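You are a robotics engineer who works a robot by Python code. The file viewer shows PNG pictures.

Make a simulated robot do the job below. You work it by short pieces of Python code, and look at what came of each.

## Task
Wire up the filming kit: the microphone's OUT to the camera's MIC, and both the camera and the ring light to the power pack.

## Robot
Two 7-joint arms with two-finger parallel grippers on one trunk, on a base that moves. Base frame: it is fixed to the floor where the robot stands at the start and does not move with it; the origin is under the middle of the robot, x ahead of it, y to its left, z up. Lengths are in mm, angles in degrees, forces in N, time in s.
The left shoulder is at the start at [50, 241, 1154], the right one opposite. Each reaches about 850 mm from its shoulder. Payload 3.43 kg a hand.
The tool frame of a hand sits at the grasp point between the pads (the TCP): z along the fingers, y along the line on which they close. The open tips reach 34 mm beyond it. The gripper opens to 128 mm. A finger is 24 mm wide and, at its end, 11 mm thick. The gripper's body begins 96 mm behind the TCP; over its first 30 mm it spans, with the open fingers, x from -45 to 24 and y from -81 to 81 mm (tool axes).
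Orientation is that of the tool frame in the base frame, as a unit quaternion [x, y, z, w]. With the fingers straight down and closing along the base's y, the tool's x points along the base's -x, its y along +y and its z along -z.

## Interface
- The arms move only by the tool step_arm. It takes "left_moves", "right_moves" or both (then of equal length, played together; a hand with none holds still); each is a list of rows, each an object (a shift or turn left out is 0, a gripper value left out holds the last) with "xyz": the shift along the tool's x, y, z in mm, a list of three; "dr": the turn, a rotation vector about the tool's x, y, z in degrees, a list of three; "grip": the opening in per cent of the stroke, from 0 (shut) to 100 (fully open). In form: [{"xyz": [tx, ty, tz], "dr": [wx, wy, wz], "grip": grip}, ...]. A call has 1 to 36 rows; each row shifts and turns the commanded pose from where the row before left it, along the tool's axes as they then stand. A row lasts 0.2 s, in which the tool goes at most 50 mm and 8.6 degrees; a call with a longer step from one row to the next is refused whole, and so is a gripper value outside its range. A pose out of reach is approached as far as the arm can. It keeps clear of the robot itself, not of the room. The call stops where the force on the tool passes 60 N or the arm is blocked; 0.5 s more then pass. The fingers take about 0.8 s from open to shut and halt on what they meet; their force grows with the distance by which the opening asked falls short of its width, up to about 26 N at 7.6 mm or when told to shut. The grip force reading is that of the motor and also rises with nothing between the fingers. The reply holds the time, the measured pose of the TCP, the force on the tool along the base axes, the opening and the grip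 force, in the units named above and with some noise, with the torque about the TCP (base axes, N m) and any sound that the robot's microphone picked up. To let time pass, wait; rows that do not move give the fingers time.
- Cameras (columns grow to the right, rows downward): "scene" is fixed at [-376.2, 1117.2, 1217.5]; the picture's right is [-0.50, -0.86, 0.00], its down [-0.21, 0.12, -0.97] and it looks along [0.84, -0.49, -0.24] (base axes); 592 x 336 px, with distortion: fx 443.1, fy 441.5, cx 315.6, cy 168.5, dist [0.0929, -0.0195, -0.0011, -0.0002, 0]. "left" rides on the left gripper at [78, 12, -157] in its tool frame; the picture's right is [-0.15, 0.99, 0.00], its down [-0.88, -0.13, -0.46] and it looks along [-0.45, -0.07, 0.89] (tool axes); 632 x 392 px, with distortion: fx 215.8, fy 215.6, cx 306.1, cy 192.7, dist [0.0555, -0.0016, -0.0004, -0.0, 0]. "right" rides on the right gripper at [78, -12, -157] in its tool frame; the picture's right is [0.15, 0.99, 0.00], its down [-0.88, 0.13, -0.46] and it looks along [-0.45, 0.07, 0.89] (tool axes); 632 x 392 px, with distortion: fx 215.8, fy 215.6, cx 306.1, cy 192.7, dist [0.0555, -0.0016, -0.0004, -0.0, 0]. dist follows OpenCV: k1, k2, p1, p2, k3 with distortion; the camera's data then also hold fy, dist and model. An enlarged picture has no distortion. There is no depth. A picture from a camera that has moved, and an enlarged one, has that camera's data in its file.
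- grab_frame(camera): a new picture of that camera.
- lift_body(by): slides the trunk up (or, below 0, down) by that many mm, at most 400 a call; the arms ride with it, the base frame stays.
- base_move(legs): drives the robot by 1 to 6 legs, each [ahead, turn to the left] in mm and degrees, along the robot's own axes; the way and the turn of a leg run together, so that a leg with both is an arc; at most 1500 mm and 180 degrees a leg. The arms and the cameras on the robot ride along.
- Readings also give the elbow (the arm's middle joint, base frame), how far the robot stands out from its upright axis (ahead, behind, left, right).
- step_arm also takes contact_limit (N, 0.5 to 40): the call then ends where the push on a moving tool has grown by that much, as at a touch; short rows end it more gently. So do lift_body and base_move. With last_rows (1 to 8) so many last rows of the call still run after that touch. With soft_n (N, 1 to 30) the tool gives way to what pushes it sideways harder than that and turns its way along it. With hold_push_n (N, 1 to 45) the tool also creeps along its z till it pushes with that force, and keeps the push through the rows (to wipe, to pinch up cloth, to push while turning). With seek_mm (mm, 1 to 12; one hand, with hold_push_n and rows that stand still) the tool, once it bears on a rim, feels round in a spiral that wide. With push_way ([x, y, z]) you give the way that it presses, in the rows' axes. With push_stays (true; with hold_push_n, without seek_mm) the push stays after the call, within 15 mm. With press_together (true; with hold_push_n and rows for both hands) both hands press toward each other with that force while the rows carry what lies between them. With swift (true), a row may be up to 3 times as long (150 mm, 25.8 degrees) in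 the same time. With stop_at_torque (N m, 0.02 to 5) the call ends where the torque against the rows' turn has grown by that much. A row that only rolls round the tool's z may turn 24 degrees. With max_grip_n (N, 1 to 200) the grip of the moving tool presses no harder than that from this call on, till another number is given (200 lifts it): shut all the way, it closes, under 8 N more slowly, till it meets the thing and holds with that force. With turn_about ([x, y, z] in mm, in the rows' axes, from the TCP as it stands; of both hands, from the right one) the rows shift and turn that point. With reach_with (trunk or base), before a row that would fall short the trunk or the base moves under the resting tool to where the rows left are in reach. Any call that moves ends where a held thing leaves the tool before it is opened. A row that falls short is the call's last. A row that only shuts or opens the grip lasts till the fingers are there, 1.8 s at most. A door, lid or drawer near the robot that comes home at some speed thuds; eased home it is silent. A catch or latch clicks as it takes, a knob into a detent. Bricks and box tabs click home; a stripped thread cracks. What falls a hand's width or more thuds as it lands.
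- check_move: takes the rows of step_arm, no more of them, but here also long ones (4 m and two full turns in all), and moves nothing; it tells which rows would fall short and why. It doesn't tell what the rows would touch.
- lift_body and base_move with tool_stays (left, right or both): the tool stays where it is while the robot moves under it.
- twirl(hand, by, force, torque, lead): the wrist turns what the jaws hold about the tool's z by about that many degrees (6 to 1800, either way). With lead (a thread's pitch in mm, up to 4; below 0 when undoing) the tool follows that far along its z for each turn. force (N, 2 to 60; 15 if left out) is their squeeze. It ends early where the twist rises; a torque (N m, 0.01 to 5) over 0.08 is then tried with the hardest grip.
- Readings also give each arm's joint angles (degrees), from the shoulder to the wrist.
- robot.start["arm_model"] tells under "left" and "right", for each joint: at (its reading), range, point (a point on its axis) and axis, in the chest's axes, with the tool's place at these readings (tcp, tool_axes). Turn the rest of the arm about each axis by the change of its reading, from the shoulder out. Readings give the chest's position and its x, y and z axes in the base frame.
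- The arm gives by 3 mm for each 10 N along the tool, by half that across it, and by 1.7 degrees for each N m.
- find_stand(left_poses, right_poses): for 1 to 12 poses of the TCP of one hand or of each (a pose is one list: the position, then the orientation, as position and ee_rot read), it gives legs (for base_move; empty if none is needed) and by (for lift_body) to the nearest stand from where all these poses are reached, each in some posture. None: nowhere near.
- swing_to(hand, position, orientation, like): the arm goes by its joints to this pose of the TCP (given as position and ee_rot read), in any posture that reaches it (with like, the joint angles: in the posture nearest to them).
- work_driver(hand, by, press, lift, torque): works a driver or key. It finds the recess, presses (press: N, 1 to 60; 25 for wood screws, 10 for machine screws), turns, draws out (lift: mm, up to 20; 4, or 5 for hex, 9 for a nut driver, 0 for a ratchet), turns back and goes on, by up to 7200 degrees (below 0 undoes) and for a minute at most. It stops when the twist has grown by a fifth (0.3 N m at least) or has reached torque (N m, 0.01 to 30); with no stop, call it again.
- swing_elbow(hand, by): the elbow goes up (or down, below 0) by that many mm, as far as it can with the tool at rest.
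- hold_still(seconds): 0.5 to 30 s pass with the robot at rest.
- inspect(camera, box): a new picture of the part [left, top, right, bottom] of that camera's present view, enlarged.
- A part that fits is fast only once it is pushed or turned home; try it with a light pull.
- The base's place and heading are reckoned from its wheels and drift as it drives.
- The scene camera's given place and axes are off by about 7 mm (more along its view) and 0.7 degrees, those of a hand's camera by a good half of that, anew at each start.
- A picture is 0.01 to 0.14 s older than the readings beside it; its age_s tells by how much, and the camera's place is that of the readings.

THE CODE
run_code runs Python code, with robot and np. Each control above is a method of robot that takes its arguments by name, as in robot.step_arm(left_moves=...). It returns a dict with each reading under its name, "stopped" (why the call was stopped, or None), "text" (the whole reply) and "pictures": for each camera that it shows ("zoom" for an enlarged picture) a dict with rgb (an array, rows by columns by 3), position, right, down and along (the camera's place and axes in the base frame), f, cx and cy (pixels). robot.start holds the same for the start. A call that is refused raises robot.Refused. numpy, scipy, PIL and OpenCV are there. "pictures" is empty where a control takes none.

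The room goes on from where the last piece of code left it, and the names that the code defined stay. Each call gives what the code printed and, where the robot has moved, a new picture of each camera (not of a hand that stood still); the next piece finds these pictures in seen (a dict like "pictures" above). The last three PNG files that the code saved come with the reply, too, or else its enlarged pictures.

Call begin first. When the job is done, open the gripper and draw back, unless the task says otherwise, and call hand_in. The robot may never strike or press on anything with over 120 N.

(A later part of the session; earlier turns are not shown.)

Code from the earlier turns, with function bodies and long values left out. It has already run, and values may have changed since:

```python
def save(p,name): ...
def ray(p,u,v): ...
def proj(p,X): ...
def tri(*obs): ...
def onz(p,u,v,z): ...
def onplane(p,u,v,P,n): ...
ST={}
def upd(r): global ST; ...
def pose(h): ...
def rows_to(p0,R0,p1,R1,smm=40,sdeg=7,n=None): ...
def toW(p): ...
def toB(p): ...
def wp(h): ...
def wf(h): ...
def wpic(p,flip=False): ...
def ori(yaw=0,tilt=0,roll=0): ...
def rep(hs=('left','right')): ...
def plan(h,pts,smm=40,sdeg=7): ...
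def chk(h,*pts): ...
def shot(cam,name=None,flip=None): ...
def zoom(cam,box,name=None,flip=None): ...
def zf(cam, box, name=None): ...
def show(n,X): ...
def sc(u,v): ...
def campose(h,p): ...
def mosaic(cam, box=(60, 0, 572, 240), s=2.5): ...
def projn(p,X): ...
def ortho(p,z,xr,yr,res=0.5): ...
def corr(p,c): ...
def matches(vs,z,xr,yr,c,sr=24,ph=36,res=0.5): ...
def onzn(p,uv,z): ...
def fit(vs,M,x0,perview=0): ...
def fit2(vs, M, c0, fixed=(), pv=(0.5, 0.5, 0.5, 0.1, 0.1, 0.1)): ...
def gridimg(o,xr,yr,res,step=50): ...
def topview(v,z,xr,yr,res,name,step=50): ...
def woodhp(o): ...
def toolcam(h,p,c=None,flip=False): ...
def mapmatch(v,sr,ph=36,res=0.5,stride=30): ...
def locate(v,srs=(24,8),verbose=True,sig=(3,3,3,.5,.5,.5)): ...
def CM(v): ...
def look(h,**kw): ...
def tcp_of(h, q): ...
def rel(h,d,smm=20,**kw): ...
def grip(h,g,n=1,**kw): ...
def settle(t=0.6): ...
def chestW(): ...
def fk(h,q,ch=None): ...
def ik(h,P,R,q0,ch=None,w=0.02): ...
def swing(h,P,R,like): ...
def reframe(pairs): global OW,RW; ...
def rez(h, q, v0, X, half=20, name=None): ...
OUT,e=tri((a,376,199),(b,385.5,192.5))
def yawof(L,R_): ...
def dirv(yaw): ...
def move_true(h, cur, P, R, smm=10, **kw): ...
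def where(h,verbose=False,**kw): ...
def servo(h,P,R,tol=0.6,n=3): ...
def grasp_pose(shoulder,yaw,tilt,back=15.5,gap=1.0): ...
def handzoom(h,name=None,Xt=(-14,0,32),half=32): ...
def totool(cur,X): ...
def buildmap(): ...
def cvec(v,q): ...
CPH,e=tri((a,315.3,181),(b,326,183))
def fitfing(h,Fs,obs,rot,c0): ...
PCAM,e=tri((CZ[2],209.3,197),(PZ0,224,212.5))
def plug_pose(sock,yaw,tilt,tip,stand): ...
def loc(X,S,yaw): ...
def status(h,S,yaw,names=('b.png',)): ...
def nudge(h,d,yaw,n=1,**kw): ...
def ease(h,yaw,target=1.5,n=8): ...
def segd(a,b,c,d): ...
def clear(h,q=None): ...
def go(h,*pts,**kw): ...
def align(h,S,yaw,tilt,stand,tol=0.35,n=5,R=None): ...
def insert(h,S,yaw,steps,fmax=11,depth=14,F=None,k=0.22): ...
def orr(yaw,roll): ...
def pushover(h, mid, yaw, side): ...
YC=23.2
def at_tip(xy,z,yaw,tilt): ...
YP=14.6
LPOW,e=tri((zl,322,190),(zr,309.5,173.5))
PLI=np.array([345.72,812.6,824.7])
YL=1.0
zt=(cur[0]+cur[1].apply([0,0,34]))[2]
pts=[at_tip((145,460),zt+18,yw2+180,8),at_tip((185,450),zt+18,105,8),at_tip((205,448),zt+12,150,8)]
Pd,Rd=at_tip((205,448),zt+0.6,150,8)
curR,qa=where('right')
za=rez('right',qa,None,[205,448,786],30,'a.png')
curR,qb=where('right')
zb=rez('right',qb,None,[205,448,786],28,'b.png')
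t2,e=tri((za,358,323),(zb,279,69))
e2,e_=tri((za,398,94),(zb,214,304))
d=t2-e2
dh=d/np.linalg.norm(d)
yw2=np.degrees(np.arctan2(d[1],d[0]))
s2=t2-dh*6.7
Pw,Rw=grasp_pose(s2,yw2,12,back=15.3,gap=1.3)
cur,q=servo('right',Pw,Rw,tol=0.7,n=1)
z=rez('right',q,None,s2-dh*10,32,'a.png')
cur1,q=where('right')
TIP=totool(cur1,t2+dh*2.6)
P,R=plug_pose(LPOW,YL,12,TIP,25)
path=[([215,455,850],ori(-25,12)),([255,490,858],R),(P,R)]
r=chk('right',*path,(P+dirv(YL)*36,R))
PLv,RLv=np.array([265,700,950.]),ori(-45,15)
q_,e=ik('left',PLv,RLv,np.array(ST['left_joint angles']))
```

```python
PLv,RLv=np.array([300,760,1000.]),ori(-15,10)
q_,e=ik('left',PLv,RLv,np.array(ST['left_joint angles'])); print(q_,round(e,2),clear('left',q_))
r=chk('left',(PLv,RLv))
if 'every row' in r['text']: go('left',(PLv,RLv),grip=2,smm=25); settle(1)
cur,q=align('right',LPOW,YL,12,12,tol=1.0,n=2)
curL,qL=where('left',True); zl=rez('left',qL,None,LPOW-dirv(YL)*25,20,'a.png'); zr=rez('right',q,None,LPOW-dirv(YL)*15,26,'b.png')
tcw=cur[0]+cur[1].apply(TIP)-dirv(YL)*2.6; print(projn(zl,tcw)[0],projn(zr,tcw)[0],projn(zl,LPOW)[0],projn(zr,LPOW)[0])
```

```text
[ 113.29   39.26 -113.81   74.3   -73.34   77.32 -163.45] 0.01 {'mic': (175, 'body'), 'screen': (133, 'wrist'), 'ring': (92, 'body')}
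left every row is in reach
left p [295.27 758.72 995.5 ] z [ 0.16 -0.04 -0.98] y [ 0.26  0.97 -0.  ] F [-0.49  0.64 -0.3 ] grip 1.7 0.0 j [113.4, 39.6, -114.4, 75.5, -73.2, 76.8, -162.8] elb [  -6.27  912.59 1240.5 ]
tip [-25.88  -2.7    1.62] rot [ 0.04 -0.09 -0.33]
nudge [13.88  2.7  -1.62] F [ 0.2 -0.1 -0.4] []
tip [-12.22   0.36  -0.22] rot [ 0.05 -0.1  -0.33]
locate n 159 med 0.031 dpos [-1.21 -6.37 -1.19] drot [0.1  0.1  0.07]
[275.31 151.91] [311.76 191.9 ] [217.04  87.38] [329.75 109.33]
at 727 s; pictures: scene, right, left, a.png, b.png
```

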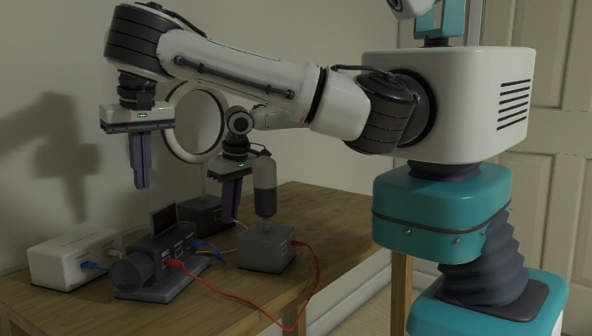

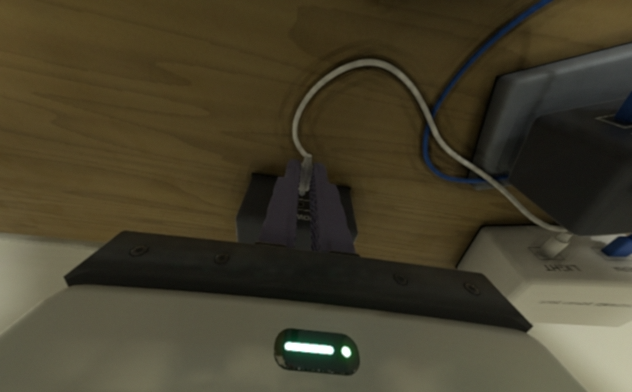

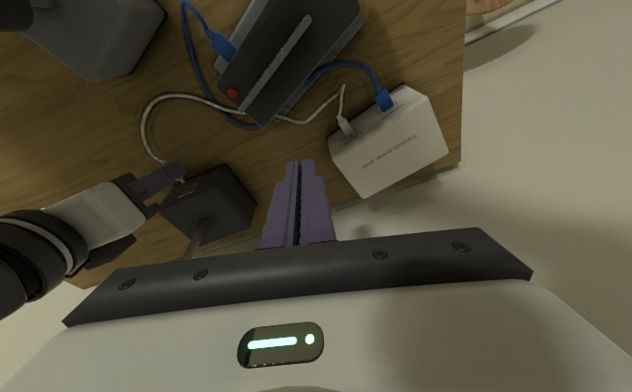

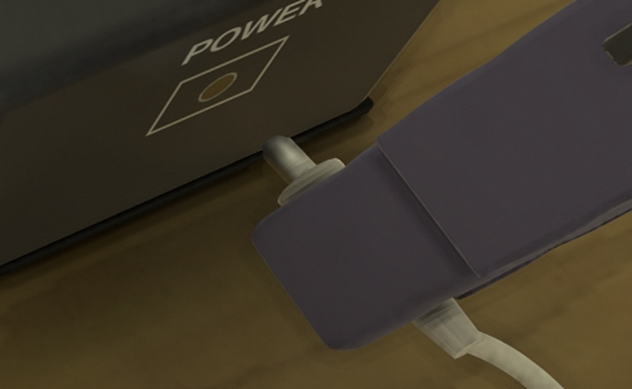

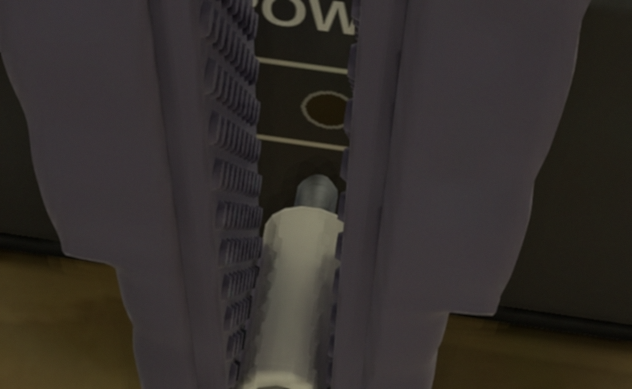

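```python
tc,e=tri((zl,278,151),(zr,317,193)); print(e,loc(tc,LPOW,YL)); TIP=totool(cur,tc+dirv(YL)*2.6); print(TIP)
cur,q=align('right',LPOW,YL,12,3,tol=0.45,n=4)
cur,q,z=insert('right',LPOW,YL,[2,2,2,2,2,2,2,1.5,1.5,1.5,1.5],depth=9.5); print(clear('right'))
curL,qL=where('left'); zl=rez('left',qL,None,LPOW-dirv(YL)*15,20,'b.png')
```

```text
[0.0, 0.0] [-14.79  -0.33  -0.37]
[-24.09  -0.69  36.54]
tip [-12.17  -0.35  -0.38] rot [ 0.05 -0.1  -0.33]
nudge [9.17 0.35 0.38] F [ 0.1 -0.  -0.4] []
tip [-3.2  -0.13  0.13] rot [ 0.06 -0.08 -0.33]
nudge [2, 0.0, 0.0] F [-0.2 -0.2 -0.3] []
   tip [-1.77 -0.5   0.08]
nudge [2, -0.04, -0.06] F [-0.1  0.1 -0. ] []
   tip [ 0.08 -0.51  0.37]
nudge [2, 0.03, -0.01] F [-2.6  0.2 -0.3] []
   tip [ 2.11 -0.14 -0.01]
nudge [2, 0.05, -0.06] F [-4.5 -0.1  0.2] []
   tip [ 3.69 -0.12 -0.02]
nudge [2, -0.03, 0.05] F [-7.1 -0.2  0.7] []
   tip [ 4.72 -0.1  -0.03]
nudge [2, -0.05, 0.15] F [-8.9 -2.  -0.6] []
   tip [ 5.35 -0.07 -0.01]
nudge [2, -0.44, -0.13] F [-8.2 -1.1  0.5] []
   tip [ 8.1  -0.06 -0.03]
nudge [1.5, -0.24, 0.11] F [-8.3 -1.   2.2] ['heard: snap']
   tip [ 9.98 -0.06 -0.05]
nudge [1.5, -0.22, 0.49] F [-9.1 -0.9  0.8] []
   tip [10.01 -0.05 -0.05]
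nudge [1.5, -0.21, 0.17] F [-12.3  -0.2   1.2] []
   tip [10.05 -0.07 -0.09]
{'mic': (60, 'cam'), 'screen': (116, 'body'), 'ring': (26, 'wrist')}
at 742 s; pictures: scene, right, a.png, b.png
```

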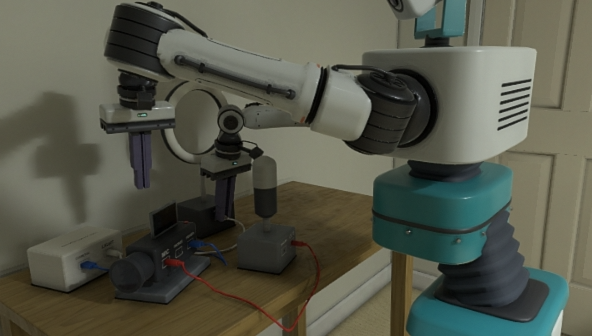

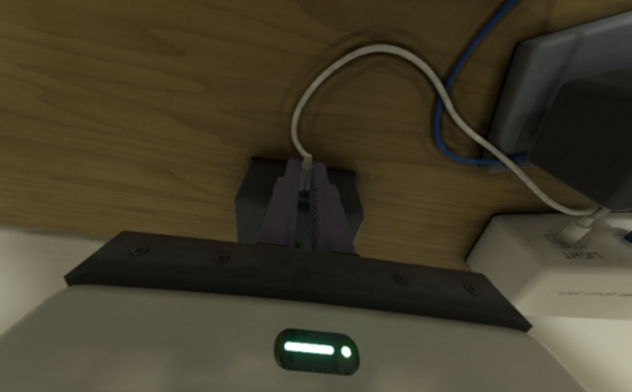

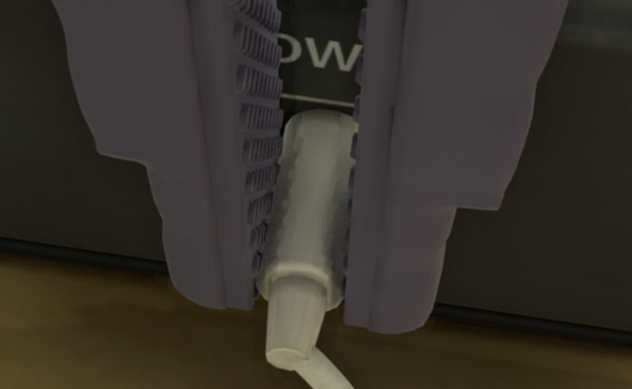

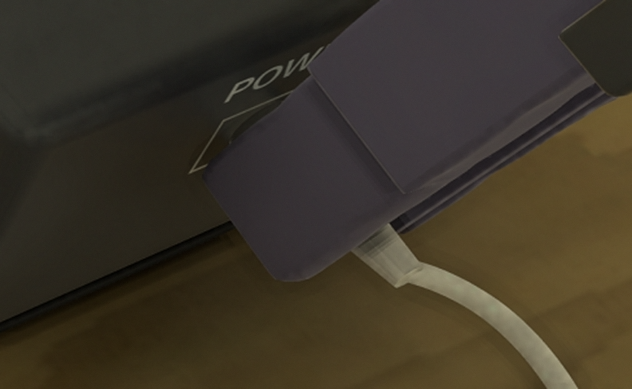

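```python
ease('right',YL,n=10); cur,q=where('right'); print(loc(cur[0]+cur[1].apply(TIP),LPOW,YL))
grip('right',19,2)
p,R=wp('right'); go('right',(p-R.apply([0,0,45]),R),smm=10)
go('right',([255,450,920],ori(15,15)),grip=100,smm=20); settle(1); print(clear('right'))
curR,qR=where('right'); zr=rez('right',qR,None,LPOW-dirv(YL)*15,24,'a.png')
curL,qL=where('left'); zl=rez('left',qL,None,LPOW-dirv(YL)*15,20,'b.png')
```

```text
nudge [-1.3, 0, 0] F [-9.6  0.   0.3] []
nudge [-1.3, 0, 0] F [-7.6  0.6  0.4] []
nudge [-1.3, 0, 0] F [-7.   0.8  0.5] []
nudge [-1.3, 0, 0] F [-4.2  1.6 -1.8] []
nudge [-1.3, 0, 0] F [-1.5  1.9 -2.8] []
nudge [-1.3, 0, 0] F [ 3.1  4.2 -3.3] []
[10.09 -0.11  0.04]
right grip 24.7 0.1 None
right p [297.42 534.02 898.2 ] z [ 0.21  0.   -0.98] y [-0.02  1.   -0.  ] F [-0.21 -1.    0.1 ] grip 24.7 0.0 j [83.1, -6.5, -80.5, 49.3, 68.4, -86.0, 53.5] elb [  58.64  296.5  1117.2 ]
right p [256.96 449.75 919.9 ] z [ 0.25  0.07 -0.96] y [-0.26  0.97  0.  ] F [ 0.09 -0.04  0.1 ] grip 127.5 0.0 j [81.8, 17.4, -79.2, 84.2, 70.0, -87.5, 49.7] elb [  52.51  170.81 1112.7 ]
{'mic': (91, 'body'), 'screen': (207, 'body'), 'ring': (83, 'body')}
at 754 s; pictures: scene, right, a.png, b.png
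```

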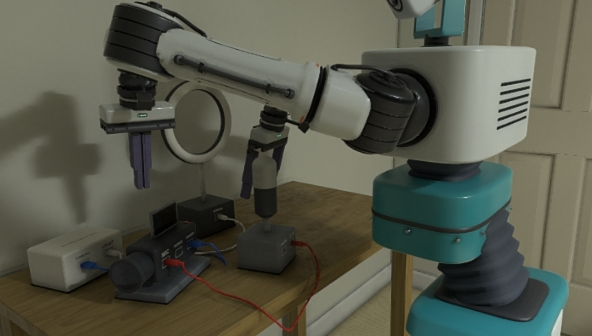

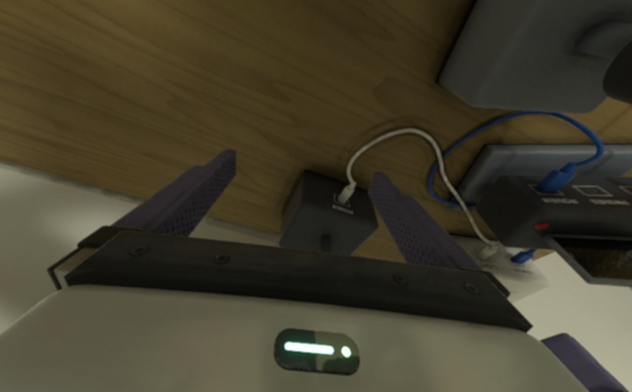

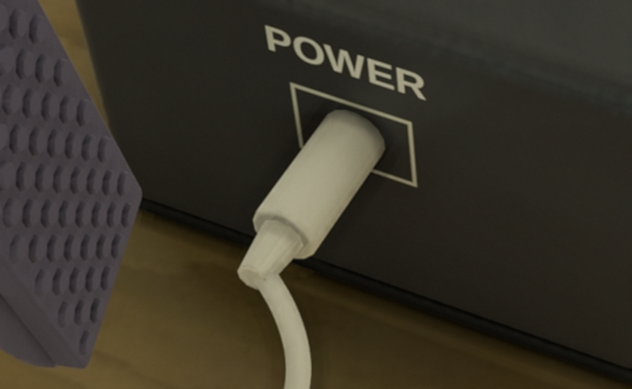

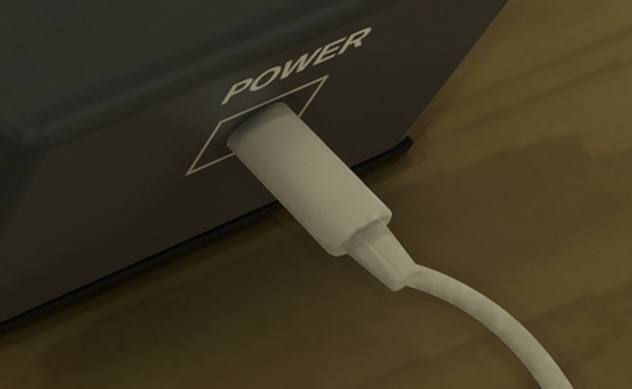

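```python
rez('left',qL,None,(PCAM+PLI)/2-dirv(YP)*10,30,'a.png')
go('right',([180,330,980],ori(10,10)),([60,360,1000],ori(20,10)),smm=25); settle()
go('left',([220,780,1060],ori(10,10)),([120,800,1060],ori(15,15)),grip=100,smm=25); settle(2)
curL,qL=where('left'); rez('left',qL,None,CPH-dirv(YC)*15,36,'b.png')
curR,qR=where('right'); rez('right',qR,None,OUT-dirv(18)*10,26,'c.png');
```

```text
right p [  59.5   360.57 1001.4 ] z [ 0.17  0.05 -0.98] y [-0.35  0.94 -0.01] F [1.33 1.06 0.6 ] grip 127.5 0.1 j [89.4, 41.0, -72.5, 130.0, 91.3, -100.1, 67.6] elb [  -0.5   57.1 1158.6]
left p [ 121.65  801.99 1062.4 ] z [ 0.25  0.07 -0.96] y [-0.26  0.97 -0.  ] F [ 0.05 -0.13 -1.2 ] grip 127.6 0.1 j [136.0, 66.9, -115.9, 120.8, -80.6, 89.9, -114.4] elb [-138.81 1006.89 1251.3 ]
at 762 s; pictures: scene, right, left, a.png, b.png, c.png
```

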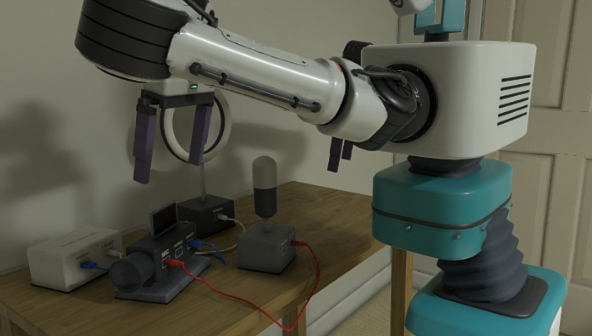

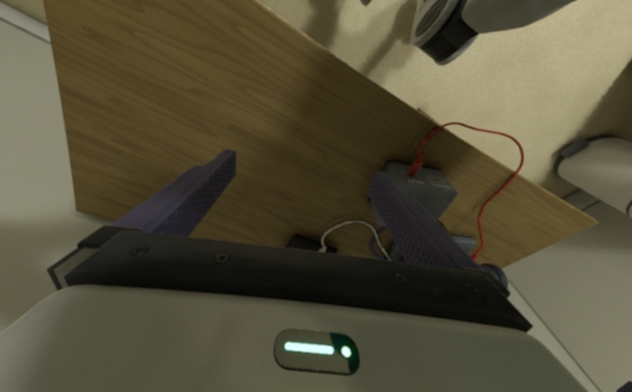

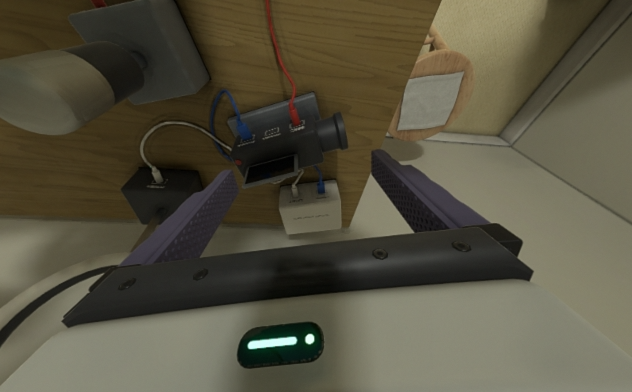

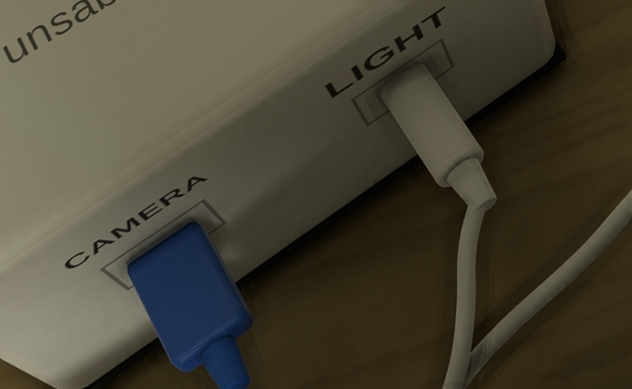

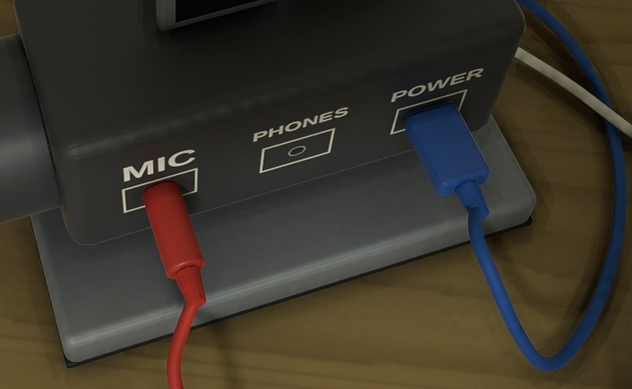

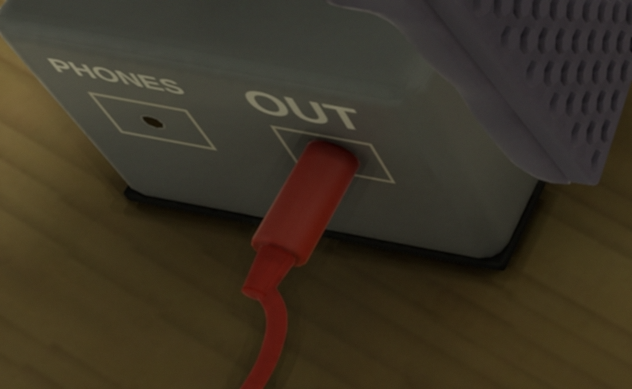

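```python
go('left',([100,810,1110],ori(10,10))); go('right',([60,300,1060],ori(10,5)))
r=upd(robot.base_move(legs=[[-250,0]])); print(r['stopped']); r=settle(4); print([l for l in r['text'].split('\n') if 'heard' in l]); rep()
zoom('scene',[10,170,340,336],'a.png',False);
```

```text
left p [  99.86  810.05 1109.9 ] z [ 0.17  0.03 -0.98] y [-0.17  0.99 -0.  ] F [ 1.05 -0.34  0.3 ] grip 127.6 0.2 j [141.4, 66.7, -113.6, 114.9, -70.5, 98.3, -123.9] elb [-145.98 1004.63 1259.6 ]
right p [  58.81  299.69 1059.5 ] z [ 0.09  0.02 -1.  ] y [-0.18  0.98  0.  ] F [-0.54  0.78  0.7 ] grip 127.5 0.0 j [101.7, 50.6, -73.7, 124.5, 106.4, -103.8, 66.2] elb [ -38.76   18.47 1204.2 ]
None
[]
left p [-153.53  811.31 1109.4 ] z [ 0.17  0.03 -0.98] y [-0.17  0.98 -0.  ] F [-0.97  0.53  0.1 ] grip 127.6 0.1 j [141.5, 66.3, -113.5, 114.6, -70.2, 98.6, -123.8] elb [-401.32 1009.23 1261.2 ]
right p [-193.67  303.06 1059.5 ] z [ 0.09  0.02 -1.  ] y [-0.18  0.98  0.01] F [-0.17 -0.91 -0.3 ] grip 127.5 0.1 j [101.8, 50.6, -73.6, 124.5, 106.4, -103.8, 66.2] elb [-291.99   20.85 1204.9 ]
at 771 s; pictures: scene, right, left, a.png
```

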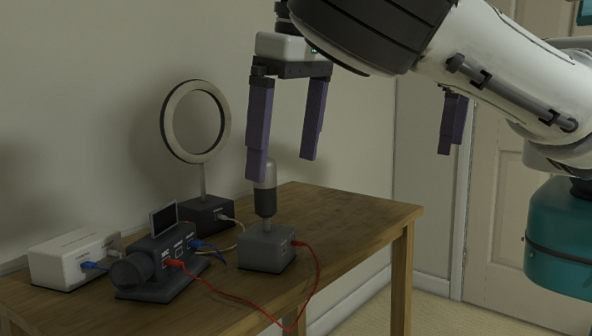

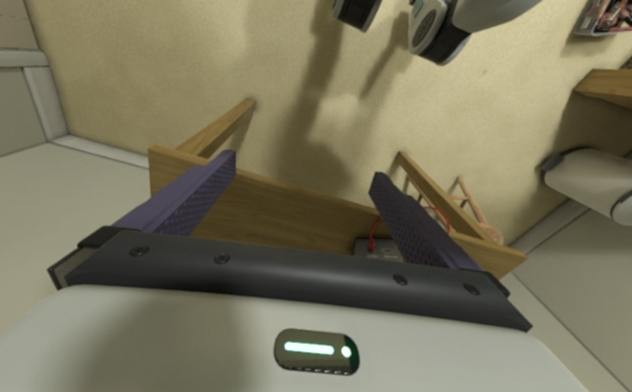

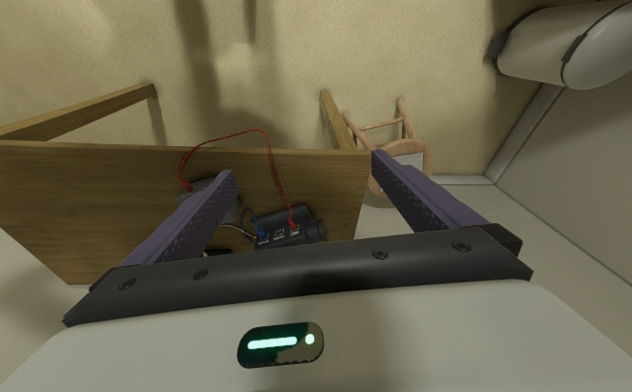

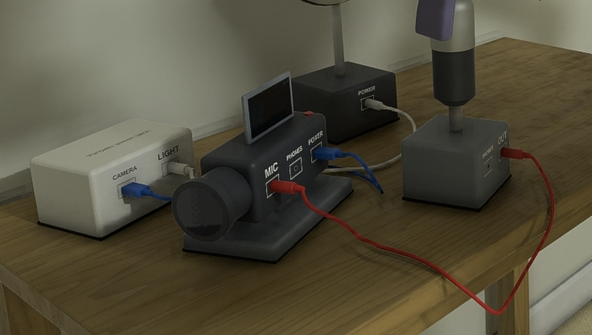

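Request:
hand_in()

```text
Handed in.
```

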